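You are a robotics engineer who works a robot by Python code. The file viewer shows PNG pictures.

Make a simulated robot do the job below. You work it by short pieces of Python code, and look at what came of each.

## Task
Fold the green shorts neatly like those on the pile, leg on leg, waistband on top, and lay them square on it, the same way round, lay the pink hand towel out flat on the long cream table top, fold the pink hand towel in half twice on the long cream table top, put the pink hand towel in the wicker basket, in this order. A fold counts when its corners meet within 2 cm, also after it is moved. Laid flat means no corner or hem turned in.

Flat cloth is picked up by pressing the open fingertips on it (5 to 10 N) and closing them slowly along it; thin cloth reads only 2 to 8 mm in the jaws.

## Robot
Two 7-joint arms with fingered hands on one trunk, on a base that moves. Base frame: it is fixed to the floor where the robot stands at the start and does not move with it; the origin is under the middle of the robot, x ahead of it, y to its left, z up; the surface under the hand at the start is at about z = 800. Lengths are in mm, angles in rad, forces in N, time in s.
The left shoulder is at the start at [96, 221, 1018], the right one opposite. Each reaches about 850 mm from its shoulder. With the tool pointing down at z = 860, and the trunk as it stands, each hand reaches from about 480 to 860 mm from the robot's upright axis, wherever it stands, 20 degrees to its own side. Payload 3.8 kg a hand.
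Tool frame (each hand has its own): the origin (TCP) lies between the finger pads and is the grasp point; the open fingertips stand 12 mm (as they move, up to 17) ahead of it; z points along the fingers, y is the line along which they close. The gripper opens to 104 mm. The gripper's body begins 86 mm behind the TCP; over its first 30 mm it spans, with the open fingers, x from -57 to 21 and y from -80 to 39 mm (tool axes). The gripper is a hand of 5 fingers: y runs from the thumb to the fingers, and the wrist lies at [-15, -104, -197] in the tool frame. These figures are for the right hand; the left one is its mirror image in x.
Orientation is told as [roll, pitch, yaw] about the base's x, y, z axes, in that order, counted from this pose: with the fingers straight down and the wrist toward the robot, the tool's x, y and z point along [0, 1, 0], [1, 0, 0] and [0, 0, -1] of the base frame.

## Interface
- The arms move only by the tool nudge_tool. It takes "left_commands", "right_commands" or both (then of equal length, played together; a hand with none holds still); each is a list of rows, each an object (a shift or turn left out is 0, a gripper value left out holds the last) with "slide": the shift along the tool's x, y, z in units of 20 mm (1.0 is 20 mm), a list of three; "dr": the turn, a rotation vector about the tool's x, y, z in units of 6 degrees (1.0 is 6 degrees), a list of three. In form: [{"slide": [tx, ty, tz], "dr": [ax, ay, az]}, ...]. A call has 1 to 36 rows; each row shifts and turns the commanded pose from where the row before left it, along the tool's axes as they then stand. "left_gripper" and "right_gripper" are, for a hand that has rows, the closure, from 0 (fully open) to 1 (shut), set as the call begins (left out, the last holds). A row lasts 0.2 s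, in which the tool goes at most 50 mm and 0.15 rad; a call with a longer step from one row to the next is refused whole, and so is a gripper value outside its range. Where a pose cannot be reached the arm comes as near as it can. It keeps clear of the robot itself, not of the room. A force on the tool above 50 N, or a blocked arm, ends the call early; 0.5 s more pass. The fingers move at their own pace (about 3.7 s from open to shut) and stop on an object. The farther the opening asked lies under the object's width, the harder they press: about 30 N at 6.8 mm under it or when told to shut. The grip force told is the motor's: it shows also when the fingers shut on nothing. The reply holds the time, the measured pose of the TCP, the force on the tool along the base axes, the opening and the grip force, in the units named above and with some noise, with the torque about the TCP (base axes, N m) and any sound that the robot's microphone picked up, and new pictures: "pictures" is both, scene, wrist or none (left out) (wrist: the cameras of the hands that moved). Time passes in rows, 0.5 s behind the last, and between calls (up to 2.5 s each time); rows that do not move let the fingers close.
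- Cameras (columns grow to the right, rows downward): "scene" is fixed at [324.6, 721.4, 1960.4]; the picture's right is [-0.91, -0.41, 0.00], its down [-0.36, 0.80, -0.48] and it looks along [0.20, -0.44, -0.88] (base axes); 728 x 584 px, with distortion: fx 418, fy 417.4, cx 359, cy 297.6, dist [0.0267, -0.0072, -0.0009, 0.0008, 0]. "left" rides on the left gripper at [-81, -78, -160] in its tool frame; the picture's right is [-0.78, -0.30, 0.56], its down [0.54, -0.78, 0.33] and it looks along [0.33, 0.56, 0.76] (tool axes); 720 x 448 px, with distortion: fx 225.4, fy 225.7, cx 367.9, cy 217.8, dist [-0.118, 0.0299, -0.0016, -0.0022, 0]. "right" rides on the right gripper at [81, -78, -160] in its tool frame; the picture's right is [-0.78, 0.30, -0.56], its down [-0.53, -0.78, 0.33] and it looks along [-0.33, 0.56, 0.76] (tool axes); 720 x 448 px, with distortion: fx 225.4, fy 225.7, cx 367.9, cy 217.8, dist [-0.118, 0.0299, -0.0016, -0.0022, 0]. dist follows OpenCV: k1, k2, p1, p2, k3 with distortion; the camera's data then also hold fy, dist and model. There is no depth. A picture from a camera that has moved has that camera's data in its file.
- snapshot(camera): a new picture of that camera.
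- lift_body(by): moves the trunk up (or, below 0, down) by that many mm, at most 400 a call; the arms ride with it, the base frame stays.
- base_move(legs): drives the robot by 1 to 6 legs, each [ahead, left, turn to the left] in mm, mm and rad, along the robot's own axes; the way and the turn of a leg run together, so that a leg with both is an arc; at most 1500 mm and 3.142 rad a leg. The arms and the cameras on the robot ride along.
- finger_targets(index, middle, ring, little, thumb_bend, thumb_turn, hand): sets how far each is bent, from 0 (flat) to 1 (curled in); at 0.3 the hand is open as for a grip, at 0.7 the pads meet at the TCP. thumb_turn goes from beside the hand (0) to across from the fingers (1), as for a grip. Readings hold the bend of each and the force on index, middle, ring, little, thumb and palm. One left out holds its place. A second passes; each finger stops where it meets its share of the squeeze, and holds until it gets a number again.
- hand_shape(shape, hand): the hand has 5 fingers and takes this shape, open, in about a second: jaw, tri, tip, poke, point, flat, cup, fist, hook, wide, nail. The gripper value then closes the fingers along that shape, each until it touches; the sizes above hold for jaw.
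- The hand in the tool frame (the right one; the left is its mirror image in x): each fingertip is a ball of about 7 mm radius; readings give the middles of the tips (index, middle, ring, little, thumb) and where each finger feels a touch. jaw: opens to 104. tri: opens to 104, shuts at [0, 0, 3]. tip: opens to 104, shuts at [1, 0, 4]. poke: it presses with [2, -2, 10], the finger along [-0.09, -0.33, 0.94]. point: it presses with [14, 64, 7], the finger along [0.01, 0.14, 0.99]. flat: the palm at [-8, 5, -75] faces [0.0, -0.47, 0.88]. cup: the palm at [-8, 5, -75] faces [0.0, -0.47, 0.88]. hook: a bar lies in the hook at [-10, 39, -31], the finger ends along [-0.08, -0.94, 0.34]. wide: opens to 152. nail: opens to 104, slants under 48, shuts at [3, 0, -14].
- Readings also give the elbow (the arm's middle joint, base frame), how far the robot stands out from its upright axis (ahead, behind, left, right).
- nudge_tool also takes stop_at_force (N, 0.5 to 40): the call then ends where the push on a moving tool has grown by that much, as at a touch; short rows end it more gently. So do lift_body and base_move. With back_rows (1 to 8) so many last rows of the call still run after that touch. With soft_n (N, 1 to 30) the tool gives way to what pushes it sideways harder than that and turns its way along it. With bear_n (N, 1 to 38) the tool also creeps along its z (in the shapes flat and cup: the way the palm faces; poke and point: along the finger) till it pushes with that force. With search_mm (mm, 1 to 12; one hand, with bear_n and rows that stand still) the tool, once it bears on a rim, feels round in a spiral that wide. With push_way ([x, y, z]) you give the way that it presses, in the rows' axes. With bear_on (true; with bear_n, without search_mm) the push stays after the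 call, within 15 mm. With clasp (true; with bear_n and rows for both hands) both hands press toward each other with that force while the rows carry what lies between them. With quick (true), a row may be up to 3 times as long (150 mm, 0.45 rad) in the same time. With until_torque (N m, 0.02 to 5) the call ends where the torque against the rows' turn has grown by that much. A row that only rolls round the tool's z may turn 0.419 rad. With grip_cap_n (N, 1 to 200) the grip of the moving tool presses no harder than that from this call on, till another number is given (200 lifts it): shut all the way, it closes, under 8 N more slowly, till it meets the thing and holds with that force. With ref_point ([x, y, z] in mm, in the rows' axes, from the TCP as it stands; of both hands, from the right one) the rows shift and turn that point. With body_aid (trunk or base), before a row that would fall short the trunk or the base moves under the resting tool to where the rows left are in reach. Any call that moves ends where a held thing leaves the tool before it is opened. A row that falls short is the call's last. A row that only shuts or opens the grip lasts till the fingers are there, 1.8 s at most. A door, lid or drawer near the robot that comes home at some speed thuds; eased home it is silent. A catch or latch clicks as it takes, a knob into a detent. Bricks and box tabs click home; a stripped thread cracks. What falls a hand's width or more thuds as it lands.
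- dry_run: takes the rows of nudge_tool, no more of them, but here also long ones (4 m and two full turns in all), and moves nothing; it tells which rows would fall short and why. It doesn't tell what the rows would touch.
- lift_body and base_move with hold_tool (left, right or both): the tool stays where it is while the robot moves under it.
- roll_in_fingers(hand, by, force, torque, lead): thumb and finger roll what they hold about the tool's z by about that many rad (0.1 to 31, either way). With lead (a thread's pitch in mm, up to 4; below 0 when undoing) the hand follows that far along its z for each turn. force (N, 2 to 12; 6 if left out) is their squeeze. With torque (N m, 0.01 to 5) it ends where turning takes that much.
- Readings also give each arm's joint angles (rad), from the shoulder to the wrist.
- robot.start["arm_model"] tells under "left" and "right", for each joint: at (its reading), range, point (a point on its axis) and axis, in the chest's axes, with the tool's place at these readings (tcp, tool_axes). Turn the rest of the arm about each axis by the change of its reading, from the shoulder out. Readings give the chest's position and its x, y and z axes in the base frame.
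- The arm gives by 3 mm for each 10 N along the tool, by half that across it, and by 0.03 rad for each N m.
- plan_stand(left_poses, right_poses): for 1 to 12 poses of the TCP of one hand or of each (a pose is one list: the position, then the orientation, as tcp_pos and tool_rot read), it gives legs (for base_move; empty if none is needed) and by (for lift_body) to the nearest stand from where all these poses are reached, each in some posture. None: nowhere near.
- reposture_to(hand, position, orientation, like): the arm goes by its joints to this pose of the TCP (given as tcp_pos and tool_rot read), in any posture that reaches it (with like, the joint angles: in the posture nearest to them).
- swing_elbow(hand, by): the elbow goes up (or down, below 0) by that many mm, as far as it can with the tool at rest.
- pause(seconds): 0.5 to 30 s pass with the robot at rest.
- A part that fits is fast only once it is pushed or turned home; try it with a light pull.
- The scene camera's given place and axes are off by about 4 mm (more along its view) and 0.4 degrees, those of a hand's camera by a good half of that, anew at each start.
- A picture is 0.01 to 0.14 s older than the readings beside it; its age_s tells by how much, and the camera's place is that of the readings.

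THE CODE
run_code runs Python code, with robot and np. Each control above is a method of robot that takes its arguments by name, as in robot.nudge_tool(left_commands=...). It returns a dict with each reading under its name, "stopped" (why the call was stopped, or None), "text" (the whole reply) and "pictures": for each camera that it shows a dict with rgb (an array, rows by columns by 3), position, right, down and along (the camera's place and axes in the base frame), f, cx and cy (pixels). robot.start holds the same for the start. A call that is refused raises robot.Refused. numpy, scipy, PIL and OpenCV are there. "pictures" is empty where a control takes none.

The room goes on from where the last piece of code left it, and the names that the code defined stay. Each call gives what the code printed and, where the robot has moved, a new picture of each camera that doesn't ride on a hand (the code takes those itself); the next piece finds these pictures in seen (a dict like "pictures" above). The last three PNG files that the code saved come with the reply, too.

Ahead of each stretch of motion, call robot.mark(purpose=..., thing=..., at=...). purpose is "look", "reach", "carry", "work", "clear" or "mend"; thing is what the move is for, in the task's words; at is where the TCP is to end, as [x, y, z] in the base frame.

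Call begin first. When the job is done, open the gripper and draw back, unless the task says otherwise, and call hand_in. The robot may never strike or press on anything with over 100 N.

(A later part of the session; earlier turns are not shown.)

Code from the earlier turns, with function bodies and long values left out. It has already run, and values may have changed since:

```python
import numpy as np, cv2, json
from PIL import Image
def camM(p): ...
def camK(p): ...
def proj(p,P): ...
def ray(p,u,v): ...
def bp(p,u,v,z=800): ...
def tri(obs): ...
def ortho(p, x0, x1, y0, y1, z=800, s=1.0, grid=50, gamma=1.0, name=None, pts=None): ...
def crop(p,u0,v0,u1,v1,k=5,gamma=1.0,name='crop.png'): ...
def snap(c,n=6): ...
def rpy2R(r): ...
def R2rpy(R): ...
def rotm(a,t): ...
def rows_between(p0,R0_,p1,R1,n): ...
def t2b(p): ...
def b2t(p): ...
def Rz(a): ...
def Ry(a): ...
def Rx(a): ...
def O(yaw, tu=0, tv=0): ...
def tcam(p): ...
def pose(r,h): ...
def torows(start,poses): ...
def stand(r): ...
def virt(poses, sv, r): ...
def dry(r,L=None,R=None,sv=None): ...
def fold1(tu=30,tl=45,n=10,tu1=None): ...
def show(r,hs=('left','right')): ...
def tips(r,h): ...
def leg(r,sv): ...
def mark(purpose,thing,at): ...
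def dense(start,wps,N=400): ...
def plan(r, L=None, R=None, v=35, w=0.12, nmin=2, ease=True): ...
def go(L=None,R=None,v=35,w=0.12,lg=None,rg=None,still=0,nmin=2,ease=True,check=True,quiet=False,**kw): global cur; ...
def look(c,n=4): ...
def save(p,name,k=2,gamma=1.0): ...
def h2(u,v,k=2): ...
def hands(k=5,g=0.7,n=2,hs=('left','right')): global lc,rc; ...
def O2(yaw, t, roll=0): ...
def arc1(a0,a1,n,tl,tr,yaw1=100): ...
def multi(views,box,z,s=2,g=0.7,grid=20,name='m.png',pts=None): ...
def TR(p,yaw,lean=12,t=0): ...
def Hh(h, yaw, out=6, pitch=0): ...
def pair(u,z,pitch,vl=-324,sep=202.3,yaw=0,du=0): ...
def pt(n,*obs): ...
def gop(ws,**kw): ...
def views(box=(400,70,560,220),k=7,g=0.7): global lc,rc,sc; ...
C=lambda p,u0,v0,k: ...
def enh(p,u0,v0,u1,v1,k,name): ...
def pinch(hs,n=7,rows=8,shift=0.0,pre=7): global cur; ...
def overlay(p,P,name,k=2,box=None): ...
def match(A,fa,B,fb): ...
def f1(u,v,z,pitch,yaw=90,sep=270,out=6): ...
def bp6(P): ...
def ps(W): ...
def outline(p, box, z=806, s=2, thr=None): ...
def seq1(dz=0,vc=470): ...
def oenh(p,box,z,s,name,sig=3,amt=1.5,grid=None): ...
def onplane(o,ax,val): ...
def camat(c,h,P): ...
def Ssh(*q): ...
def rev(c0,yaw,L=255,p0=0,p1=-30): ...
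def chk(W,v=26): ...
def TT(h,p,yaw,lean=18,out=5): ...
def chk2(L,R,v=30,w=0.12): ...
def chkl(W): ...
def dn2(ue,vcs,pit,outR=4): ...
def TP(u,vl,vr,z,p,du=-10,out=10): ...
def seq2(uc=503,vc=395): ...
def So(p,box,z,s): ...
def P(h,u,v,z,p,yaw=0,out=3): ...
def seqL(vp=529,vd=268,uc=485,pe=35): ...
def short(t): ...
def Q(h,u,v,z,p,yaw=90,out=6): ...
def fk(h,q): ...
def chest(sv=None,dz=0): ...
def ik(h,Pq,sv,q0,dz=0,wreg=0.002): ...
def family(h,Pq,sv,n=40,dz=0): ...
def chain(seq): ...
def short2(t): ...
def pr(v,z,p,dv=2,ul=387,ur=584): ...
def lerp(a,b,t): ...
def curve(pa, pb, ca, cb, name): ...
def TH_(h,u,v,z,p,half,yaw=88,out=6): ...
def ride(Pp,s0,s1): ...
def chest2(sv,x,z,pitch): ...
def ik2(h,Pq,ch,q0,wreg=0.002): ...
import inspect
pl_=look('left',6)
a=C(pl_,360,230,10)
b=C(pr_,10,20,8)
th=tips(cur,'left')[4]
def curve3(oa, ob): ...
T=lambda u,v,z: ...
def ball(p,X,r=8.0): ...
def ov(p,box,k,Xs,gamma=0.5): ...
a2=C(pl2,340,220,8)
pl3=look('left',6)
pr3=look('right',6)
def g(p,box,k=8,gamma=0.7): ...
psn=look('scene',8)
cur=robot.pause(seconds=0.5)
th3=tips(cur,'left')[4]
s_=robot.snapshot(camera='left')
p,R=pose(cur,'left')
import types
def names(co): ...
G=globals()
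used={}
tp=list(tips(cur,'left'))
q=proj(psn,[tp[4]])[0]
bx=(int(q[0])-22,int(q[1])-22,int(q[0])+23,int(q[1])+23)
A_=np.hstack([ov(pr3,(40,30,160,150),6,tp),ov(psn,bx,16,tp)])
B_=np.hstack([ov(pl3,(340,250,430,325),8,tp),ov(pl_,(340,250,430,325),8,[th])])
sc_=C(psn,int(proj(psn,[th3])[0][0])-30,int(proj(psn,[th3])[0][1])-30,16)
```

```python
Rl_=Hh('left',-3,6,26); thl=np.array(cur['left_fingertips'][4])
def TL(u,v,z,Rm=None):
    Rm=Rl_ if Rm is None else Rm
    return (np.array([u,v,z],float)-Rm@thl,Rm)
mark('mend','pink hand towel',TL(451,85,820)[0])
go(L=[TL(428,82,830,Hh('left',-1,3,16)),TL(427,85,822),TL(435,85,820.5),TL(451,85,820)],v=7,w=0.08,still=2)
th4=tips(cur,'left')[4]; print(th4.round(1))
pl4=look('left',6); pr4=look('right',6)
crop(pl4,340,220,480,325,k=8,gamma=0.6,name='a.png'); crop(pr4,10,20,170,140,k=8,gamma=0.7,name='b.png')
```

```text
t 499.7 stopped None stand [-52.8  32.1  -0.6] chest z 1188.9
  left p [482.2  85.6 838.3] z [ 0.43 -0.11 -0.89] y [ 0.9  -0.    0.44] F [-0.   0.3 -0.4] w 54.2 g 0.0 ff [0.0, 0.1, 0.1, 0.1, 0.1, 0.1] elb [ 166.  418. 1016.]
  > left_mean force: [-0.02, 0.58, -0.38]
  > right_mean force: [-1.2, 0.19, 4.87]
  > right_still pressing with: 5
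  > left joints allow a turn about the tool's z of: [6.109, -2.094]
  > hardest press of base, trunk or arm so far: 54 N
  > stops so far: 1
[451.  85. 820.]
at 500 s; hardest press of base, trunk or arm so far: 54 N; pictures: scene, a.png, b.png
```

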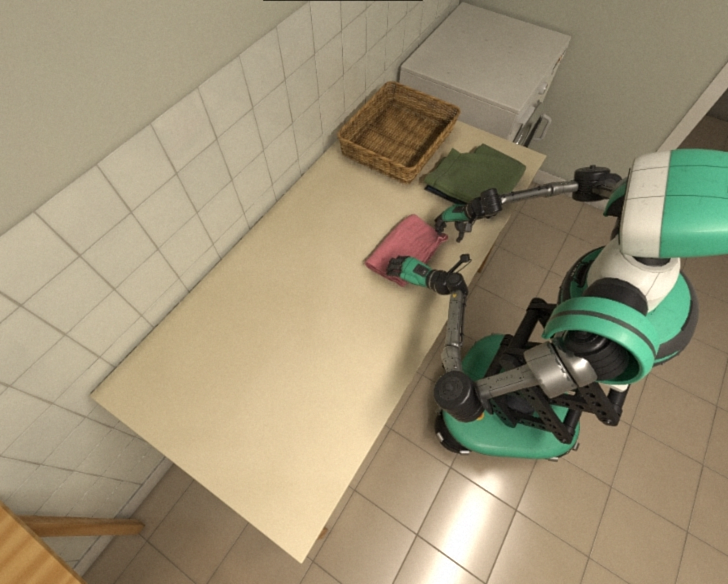

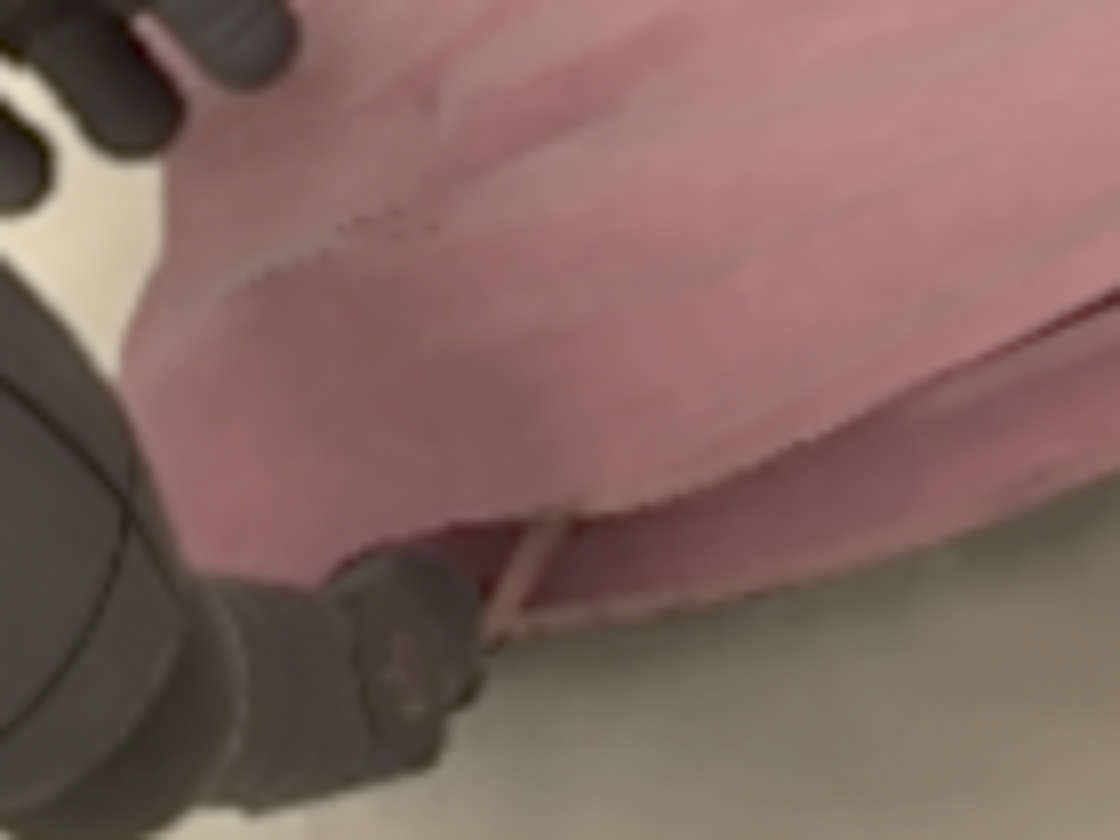

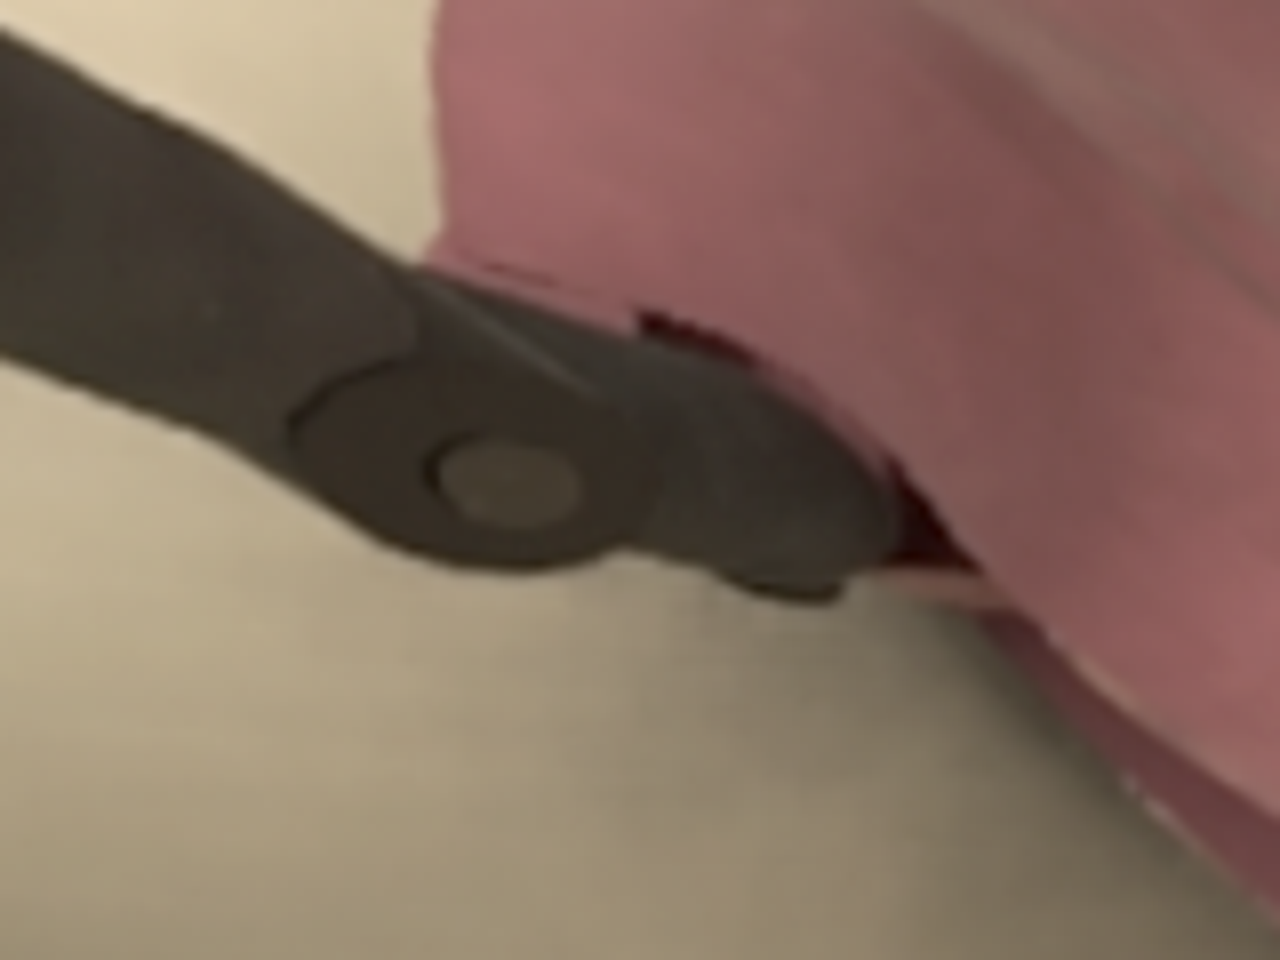

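```python
a4=C(pl4,340,220,8); b4=C(pr4,10,20,8)
for o in [b4(870,578),b4(940,590),b4(1000,603)]: print('Cr',onplane(o,2,812),onplane(o,2,816))
for o in [a4(490,635),a4(520,580),a4(555,520)]: print('Cl',onplane(o,2,812),onplane(o,2,816),onplane(o,2,820))
for o in [a4(500,640),a4(700,605),a4(900,560)]: print('AB',onplane(o,2,804))
for o in [b4(425,262),b4(640,335)]: print('ABr',onplane(o,2,806),onplane(o,2,812))
for o in [b4(445,235),b4(640,312),b4(890,460)]: print('D',onplane(o,2,816),onplane(o,2,822))
for o in [b4(640,325)]: print('Chem',onplane(o,2,812),onplane(o,2,816))
psn=look('scene',8); oenh(psn,(400,560,0,160),815,6,'s.png',grid=20)
```

```text
Cr [455.1  82.3 812. ] [453.3  79.5 816. ]
Cr [457.6  79.  812. ] [455.6  76.2 816. ]
Cr [459.5  75.8 812. ] [457.5  73.1 816. ]
Cl [451.4  79.  812. ] [448.2  77.5 816. ] [445.  76. 820.]
Cl [456.1  74.6 812. ] [452.7  73.2 816. ] [449.4  71.8 820. ]
Cl [461.1  69.4 812. ] [457.6  68.1 816. ] [454.1  66.9 820. ]
AB [456.7  81.1 804. ]
AB [450.1  59.7 804. ]
AB [444.9  40.  804. ]
ABr [462.8 116.1 806. ] [459.8 110.9 812. ]
ABr [467.1 107.9 806. ] [464.  102.9 812. ]
D [460.7 108.4 816. ] [457.7 103.1 822. ]
D [463.8 100.8 816. ] [460.6  95.8 822. ]
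D [463.9  85.7 816. ] [460.8  81.1 822. ]
Chem [464.8 103.5 812. ] [462.7 100.1 816. ]
at 500 s; hardest press of base, trunk or arm so far: 54 N; pictures: s.png
```

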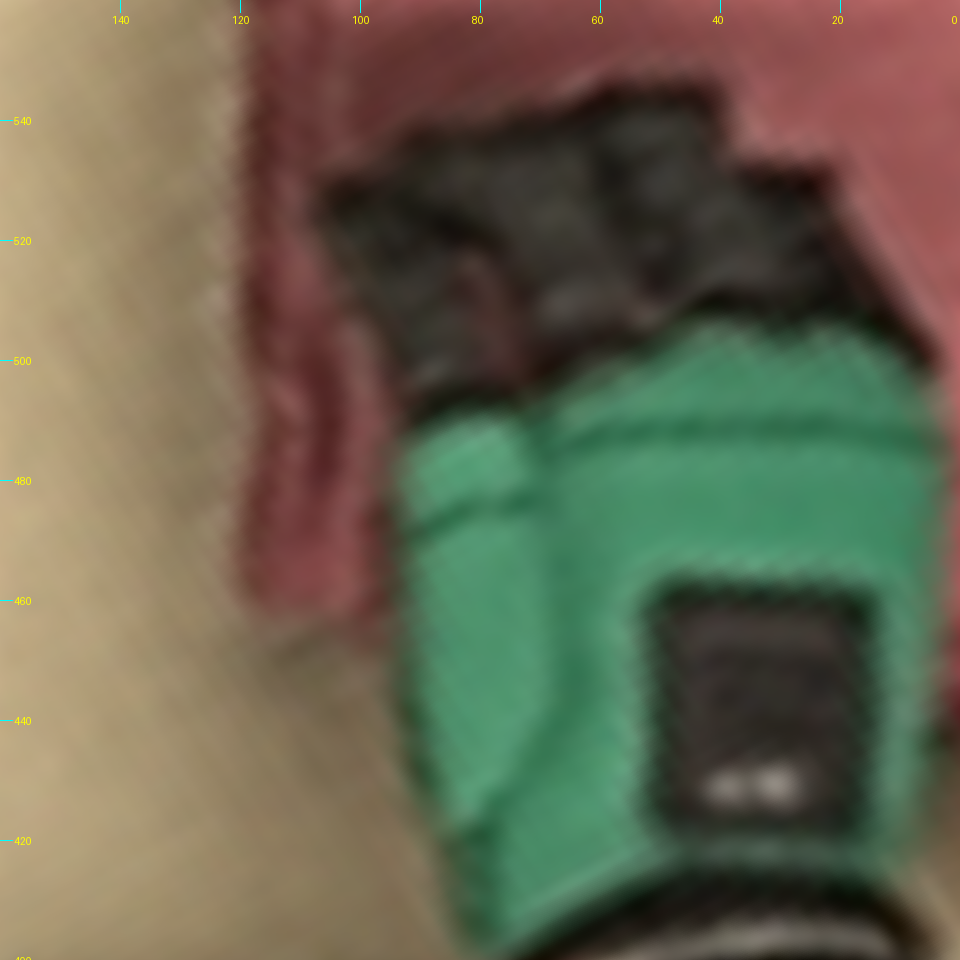

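```python
mark('mend','pink hand towel',TL(458,86,828)[0])
Rl_=Hh('left',-3,6,34)
go(L=[TL(450,85,826,Hh('left',-3,6,30)),TL(452,86,830),TL(458,86,830)],v=4,w=0.04,still=2)
th5=tips(cur,'left')[4]; print(th5.round(1))
pl5=look('left',6); pr5=look('right',6)
crop(pl5,340,220,480,325,k=8,gamma=0.6,name='a.png'); crop(pr5,10,0,170,120,k=8,gamma=0.7,name='b.png')
```

```text
t 501.9 stopped None stand [-52.8  32.1  -0.6] chest z 1188.8
  left p [485.9  87.7 852.3] z [ 0.55 -0.12 -0.83] y [0.83 0.01 0.55] F [ 0.1  0.8 -0.3] w 54.2 g 0.1 ff [0.0, 0.0, 0.0, 0.1, 0.0, 0.1] elb [ 158.  420. 1010.]
  > left_mean force: [0.26, 0.81, -0.42]
  > right_mean force: [-1.37, -0.2, 5.84]
  > right_still pressing with: 5
  > left joints allow a turn about the tool's z of: [5.934, -2.269]
  > hardest press of base, trunk or arm so far: 54 N
  > stops so far: 1
[457.5  86.4 830. ]
at 502 s; hardest press of base, trunk or arm so far: 54 N; pictures: scene, a.png, b.png
```

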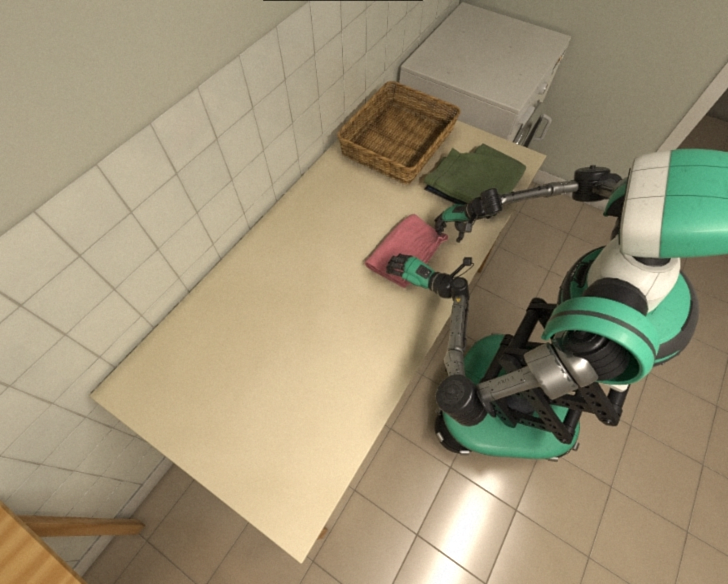

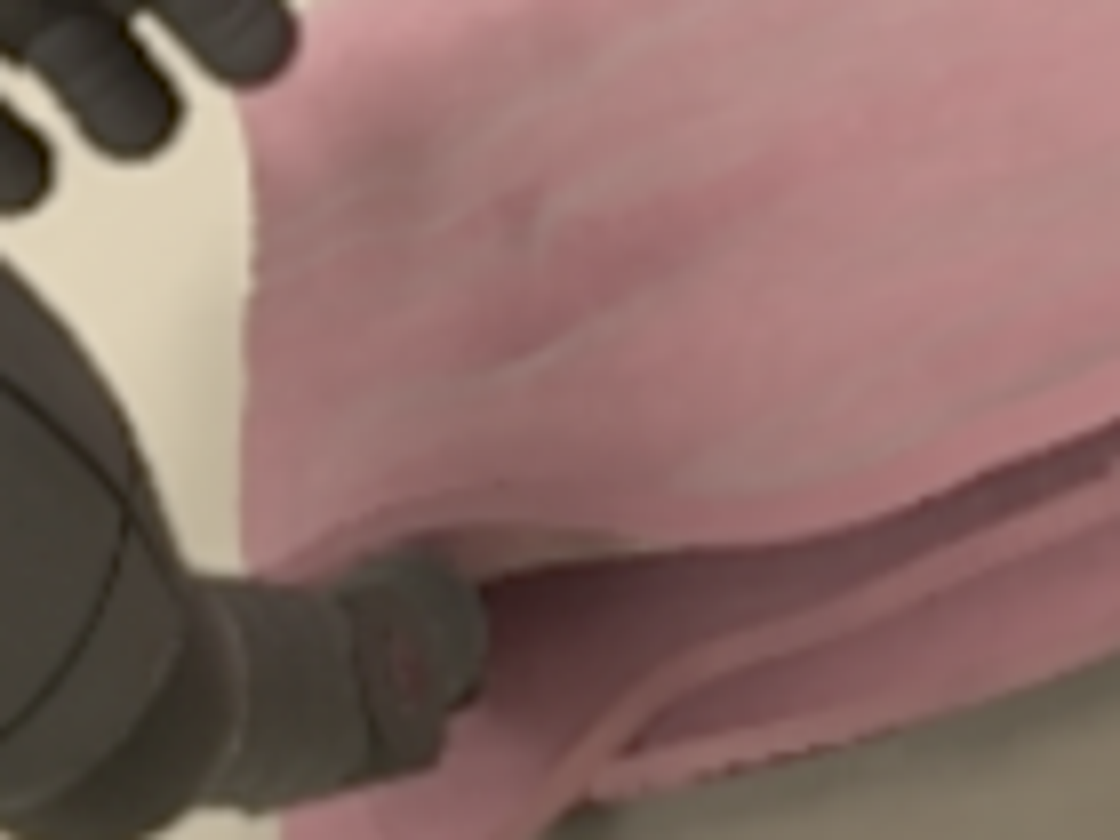

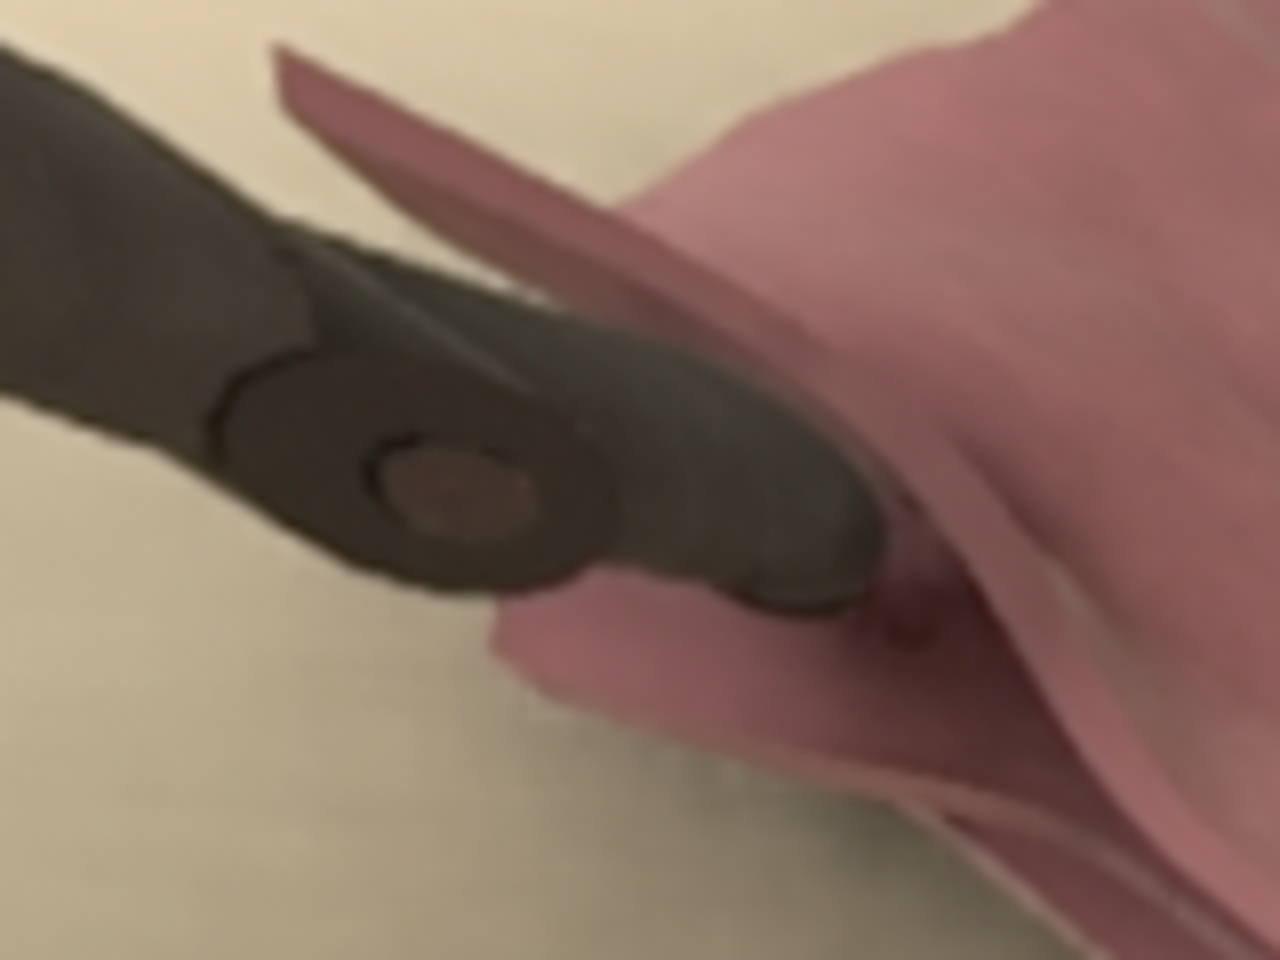

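```python
b5=C(pr5,10,0,8)
print('C tip',onplane(b5(490,650),2,816))
crop(pl5,340,240,480,360,k=8,gamma=0.6,name='a.png')
mark('mend','pink hand towel',TL(457,85,817)[0])
go(L=[TL(457,84.5,813)],v=3,stop_at_force=2.5)
th6=tips(cur,'left')[4]; print(th6.round(1))
pl6=look('left',6); pr6=look('right',6)
crop(pl6,340,220,480,340,k=8,gamma=0.6,name='c.png'); crop(pr6,10,0,170,120,k=8,gamma=0.7,name='b.png')
```

```text
C tip [443.9  94.9 816. ]
t 504.1 stopped stopped in row 8 (left hand): the force on the tool changed by as much as was asked; the commanded pose now lies on the row's line, as far along as the tool got stand [-52.8  32.1  -0.6] chest z 1188.9
  left p [485.3  85.6 839.7] z [ 0.56 -0.12 -0.82] y [0.83 0.01 0.56] F [0.  0.5 2.1] w 53.4 g 0.0 ff [0.1, 0.1, 0.1, 0.0, 0.0, 0.1] elb [ 155.  417. 1004.]
  > right_still pressing with: 5
  > left joints allow a turn about the tool's z of: [5.934, -2.618]
  > hardest press of base, trunk or arm so far: 54 N
  > stops so far: 1
  > stopped in row 8 (left hand): the force on the tool changed by as much as was asked; the commanded pose now lies on the row's line, as far along as the tool got
[459.   84.8 817.8]
at 504 s; hardest press of base, trunk or arm so far: 54 N; pictures: scene, a.png, c.png, b.png
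```

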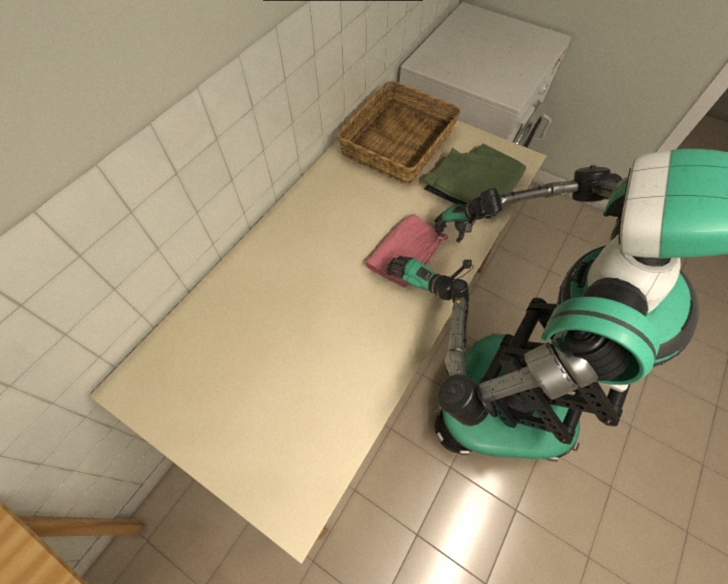

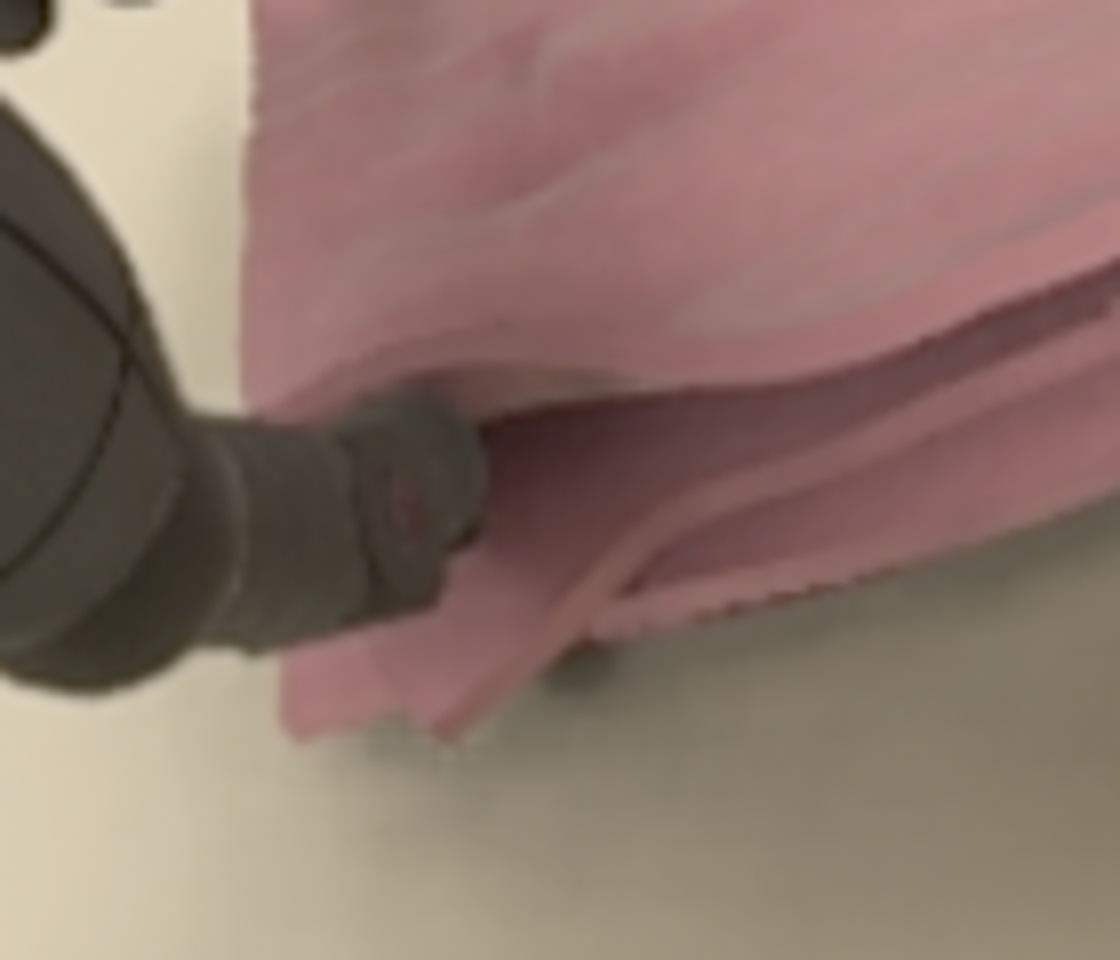

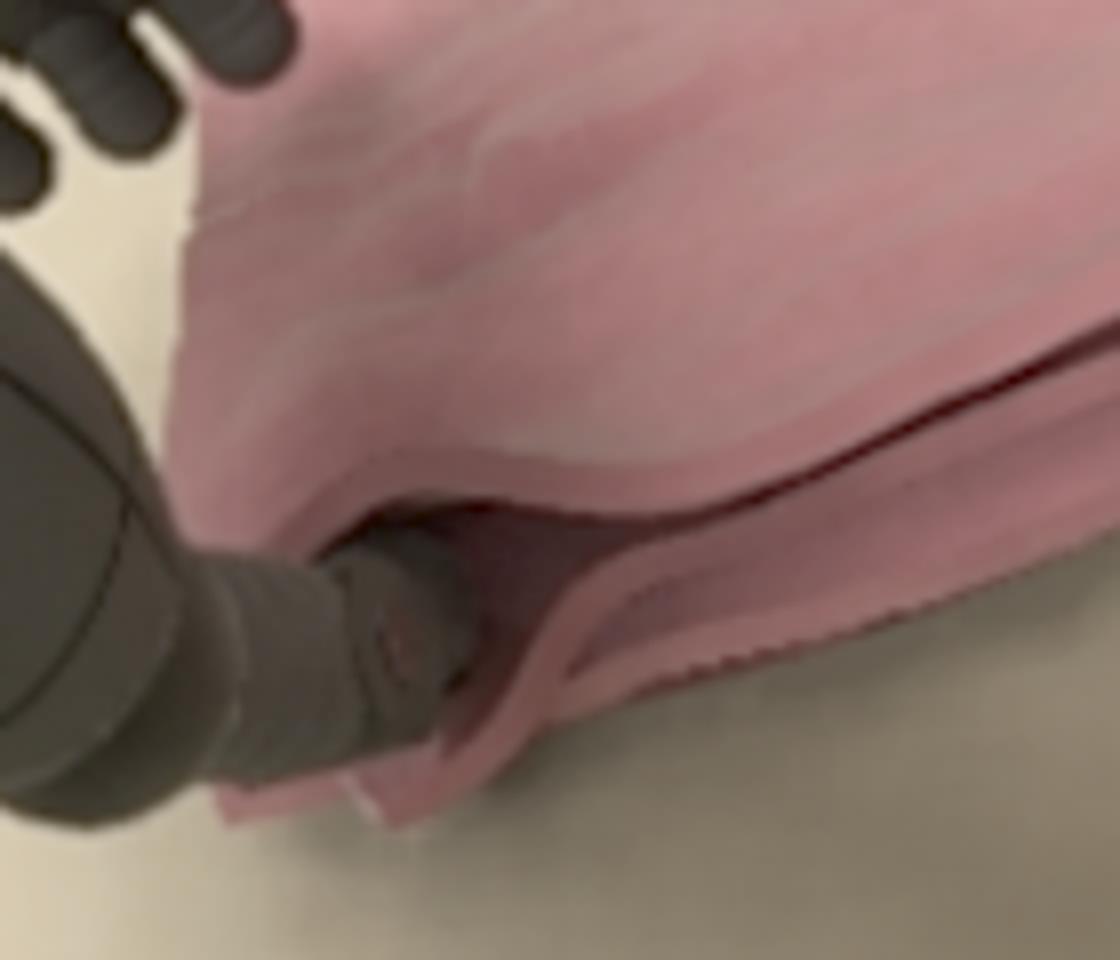

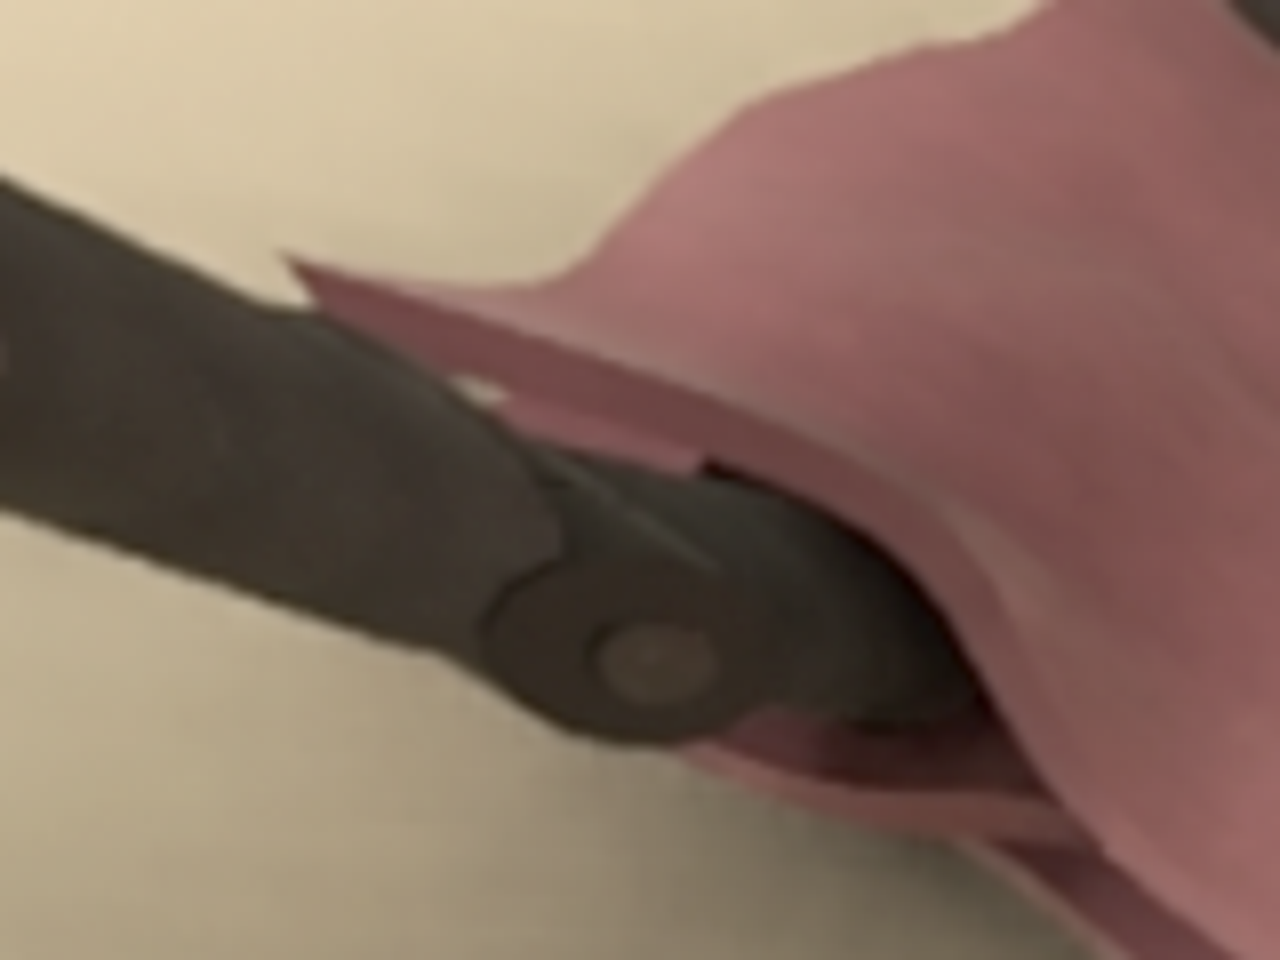

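```python
a5=C(pl5,340,240,8); a6=C(pl6,340,220,8)
print('before: C',onplane(a5(440,742),2,812),onplane(a6(395,830),2,812),' AB',onplane(a5(298,745),2,804),onplane(a6(232,828),2,804))
pL,RL=pose(cur,'left')
mark('mend','pink hand towel',pL+[0,18,0])
go(L=[(pL+[0.5,18,-0.3],RL)],v=2.5,still=2)
print(tips(cur,'left')[4].round(1))
pl7=look('left',6); pr7=look('right',6)
crop(pl7,340,220,480,340,k=8,gamma=0.6,name='c.png'); Image.fromarray(pr7['rgb']).resize((1440,896),Image.BICUBIC).save('r.png')
```

```text
before: C [439.8  93.  812. ] [437.9  89.  812. ]  AB [452.7 113.5 804. ] [453.5 112.2 804. ]
t 506.7 stopped None stand [-52.8  32.1  -0.6] chest z 1188.8
  left p [485.2 103.3 839.5] z [ 0.56 -0.12 -0.82] y [0.83 0.02 0.56] F [-0.3 -1.4  2.1] w 54.2 g 0.0 ff [0.0, 0.1, 0.0, 0.0, 0.0, 0.0] elb [ 147.  429. 1009.]
  > left_mean force: [-0.37, -1.34, 1.98]
  > right_mean force: [-0.33, 1.23, 4.81]
  > right_still pressing with: 5
  > left joints allow a turn about the tool's z of: [5.934, -2.618]
  > hardest press of base, trunk or arm so far: 54 N
  > stops so far: 1
[458.4 103.3 817.6]
at 507 s; hardest press of base, trunk or arm so far: 54 N; pictures: scene, c.png, r.png
```

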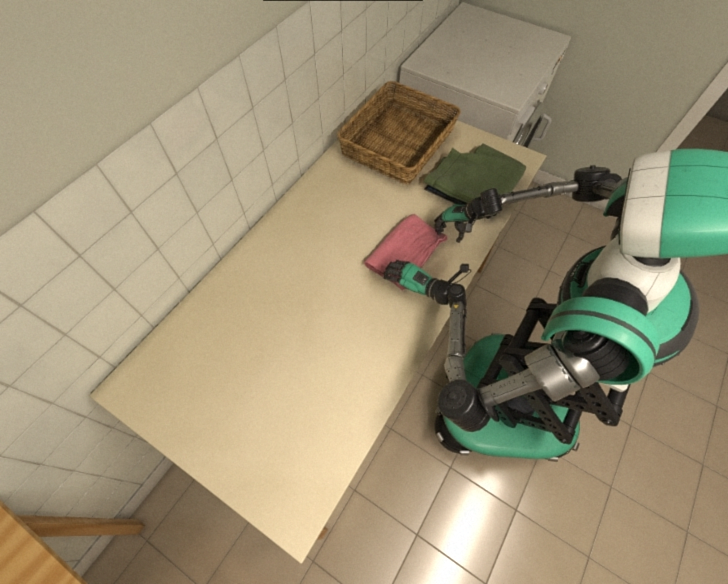

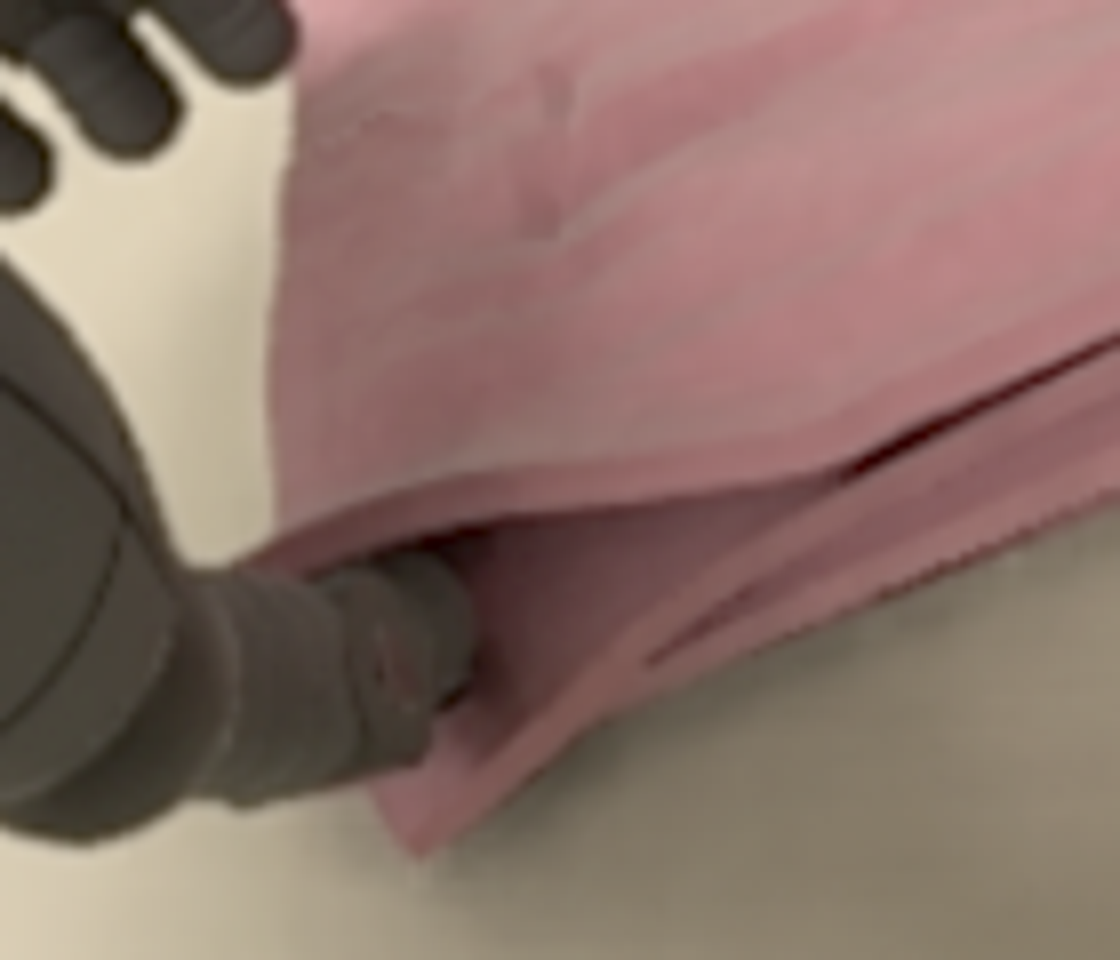

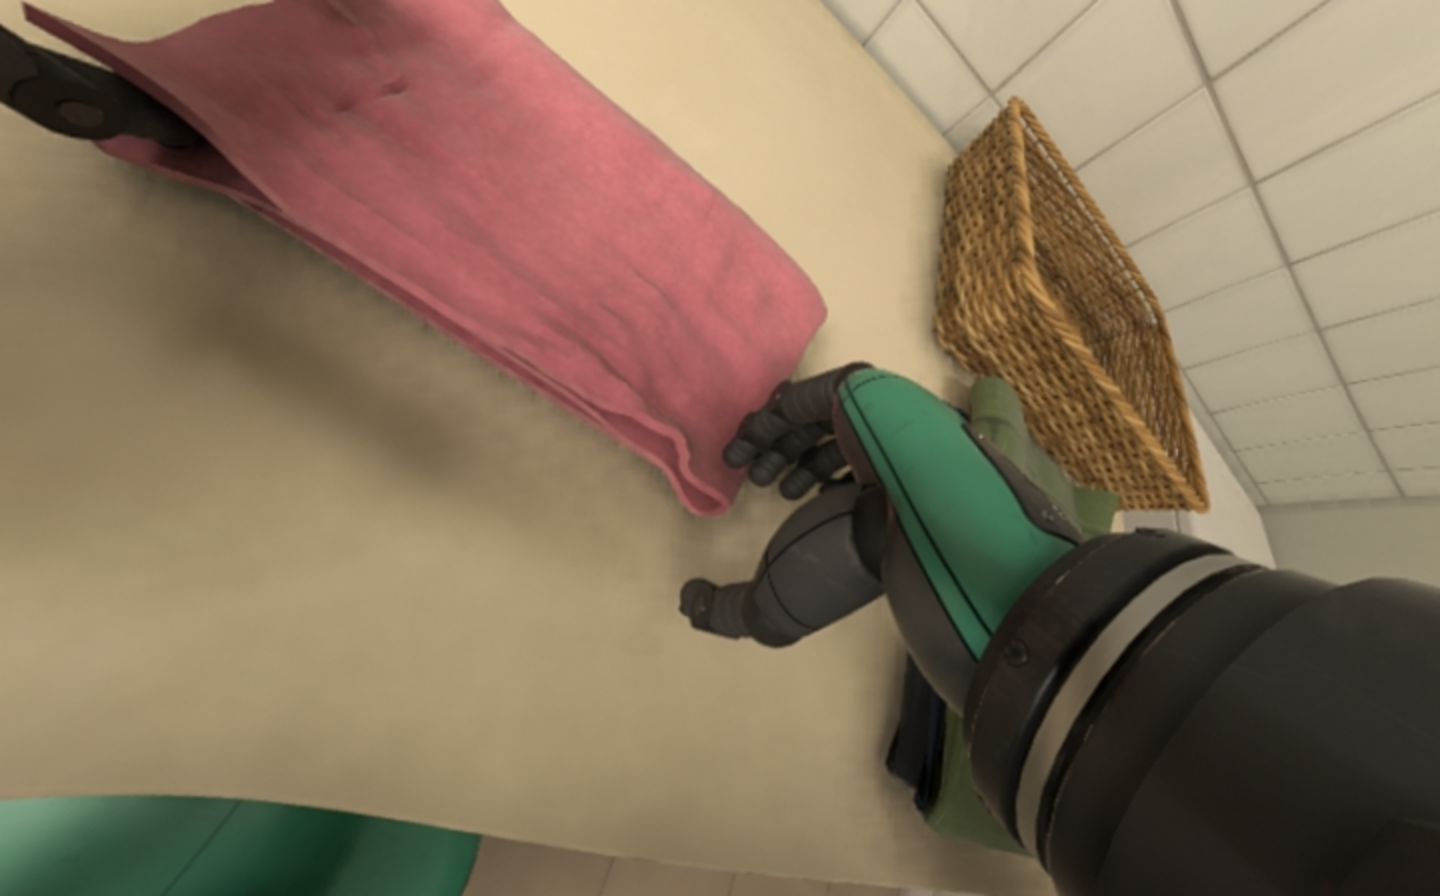

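```python
a7=C(pl7,340,220,8)
crop(pr7,0,0,160,120,k=8,gamma=0.7,name='b.png')
for z in (808,811,814): print('C',onplane(a7(420,860),2,z),onplane((pr7,47.5,71),2,z))
print((proj(pl7,[[453,113,804],[453,118,804],[453,122,804]])+.5-[340,220])*8)
psn=look('scene',8); oenh(psn,(400,640,20,200),810,4,'s.png',grid=20)
```

```text
C [437. 106. 808.] [445.1 109.8 808. ]
C [434.4 104.5 811. ] [443.9 107.3 811. ]
C [431.8 103.  814. ] [442.7 104.8 814. ]
[[369.00218824 774.12338494]
 [326.49459912 791.82872596]
 [292.9383472  805.71314397]]
at 507 s; hardest press of base, trunk or arm so far: 54 N; pictures: b.png, s.png
```

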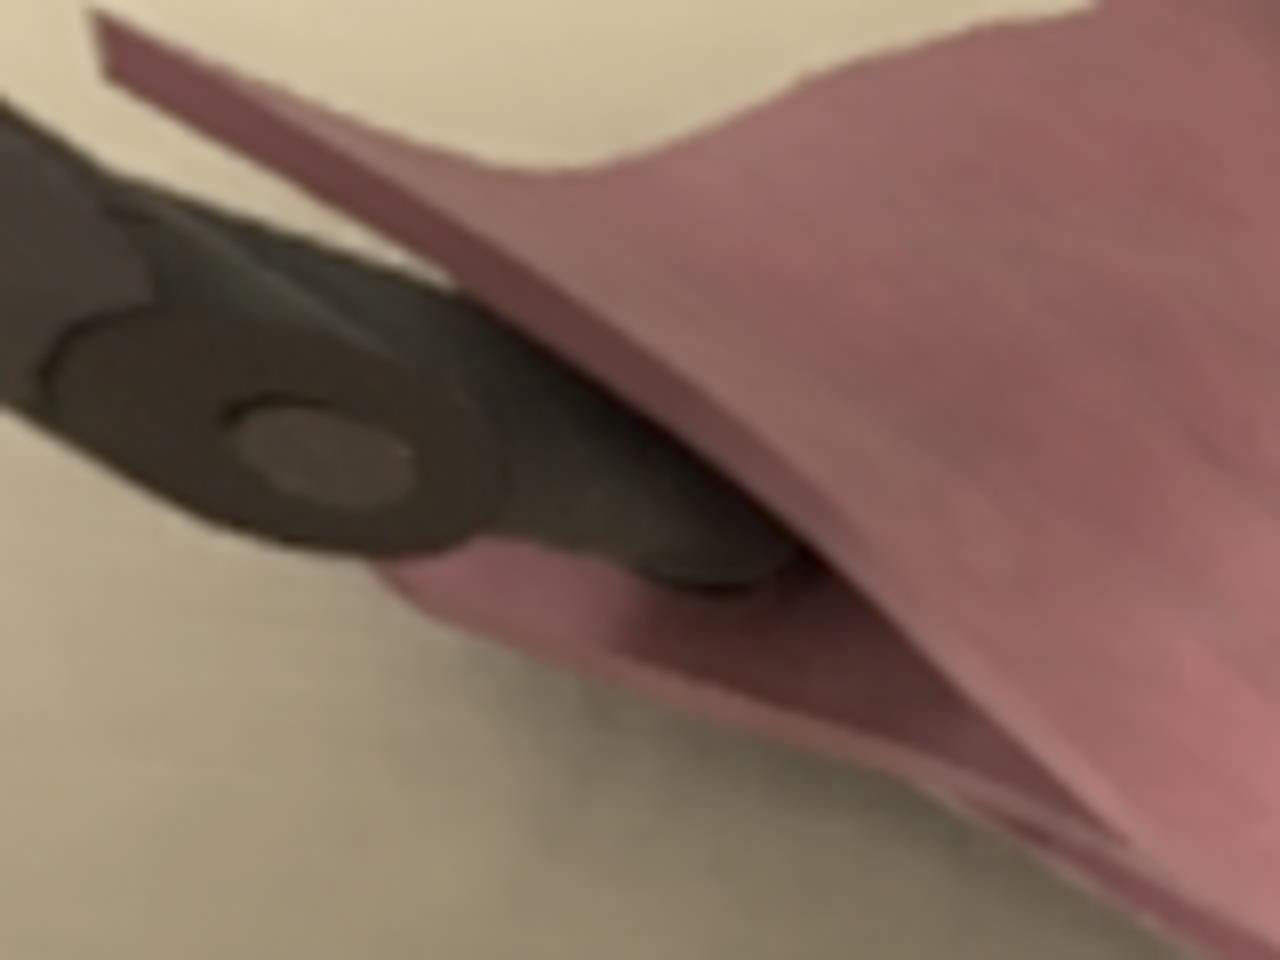

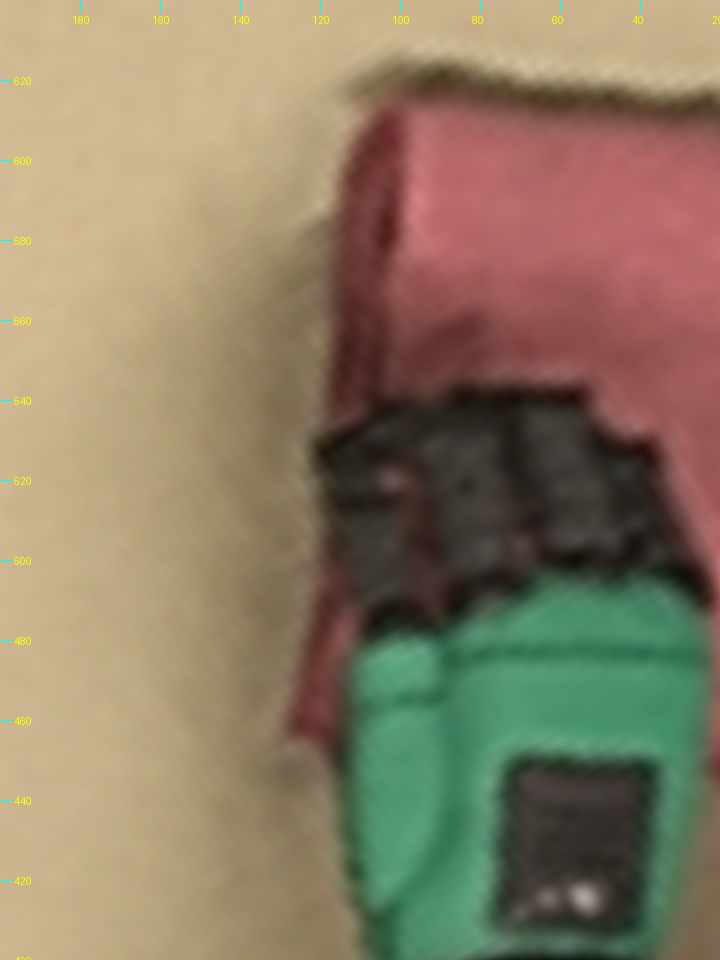

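```python
pL,RL=pose(cur,'left')
mark('mend','pink hand towel',pL+[3,14,0])
go(L=[(pL+[3,14,-0.1],RL)],v=2.5,still=2)
print(tips(cur,'left')[4].round(1))
pl8=look('left',6); pr8=look('right',6)
crop(pl8,340,220,480,340,k=8,gamma=0.6,name='c.png'); Image.fromarray(pr8['rgb']).resize((1440,896),Image.BICUBIC).save('r.png')
psn=look('scene',8); oenh(psn,(400,640,20,200),810,4,'s.png',grid=20)
```

```text
t 508.9 stopped None stand [-52.8  32.1  -0.6] chest z 1188.9
  left p [489.  117.6 838.9] z [ 0.56 -0.12 -0.82] y [0.83 0.02 0.56] F [-0.4 -0.8  1.4] w 54.2 g 0.1 ff [0.0, 0.1, 0.0, 0.0, 0.1, 0.1] elb [ 143.  437. 1014.]
  > left_mean force: [-0.39, -0.73, 1.68]
  > right_mean force: [-0.02, 1.36, 4.76]
  > right_still pressing with: 5
  > left joints allow a turn about the tool's z of: [5.76, -2.793]
  > hardest press of base, trunk or arm so far: 54 N
  > stops so far: 1
[460.1 116.9 817.3]
at 509 s; hardest press of base, trunk or arm so far: 54 N; pictures: scene, c.png, r.png, s.png
```

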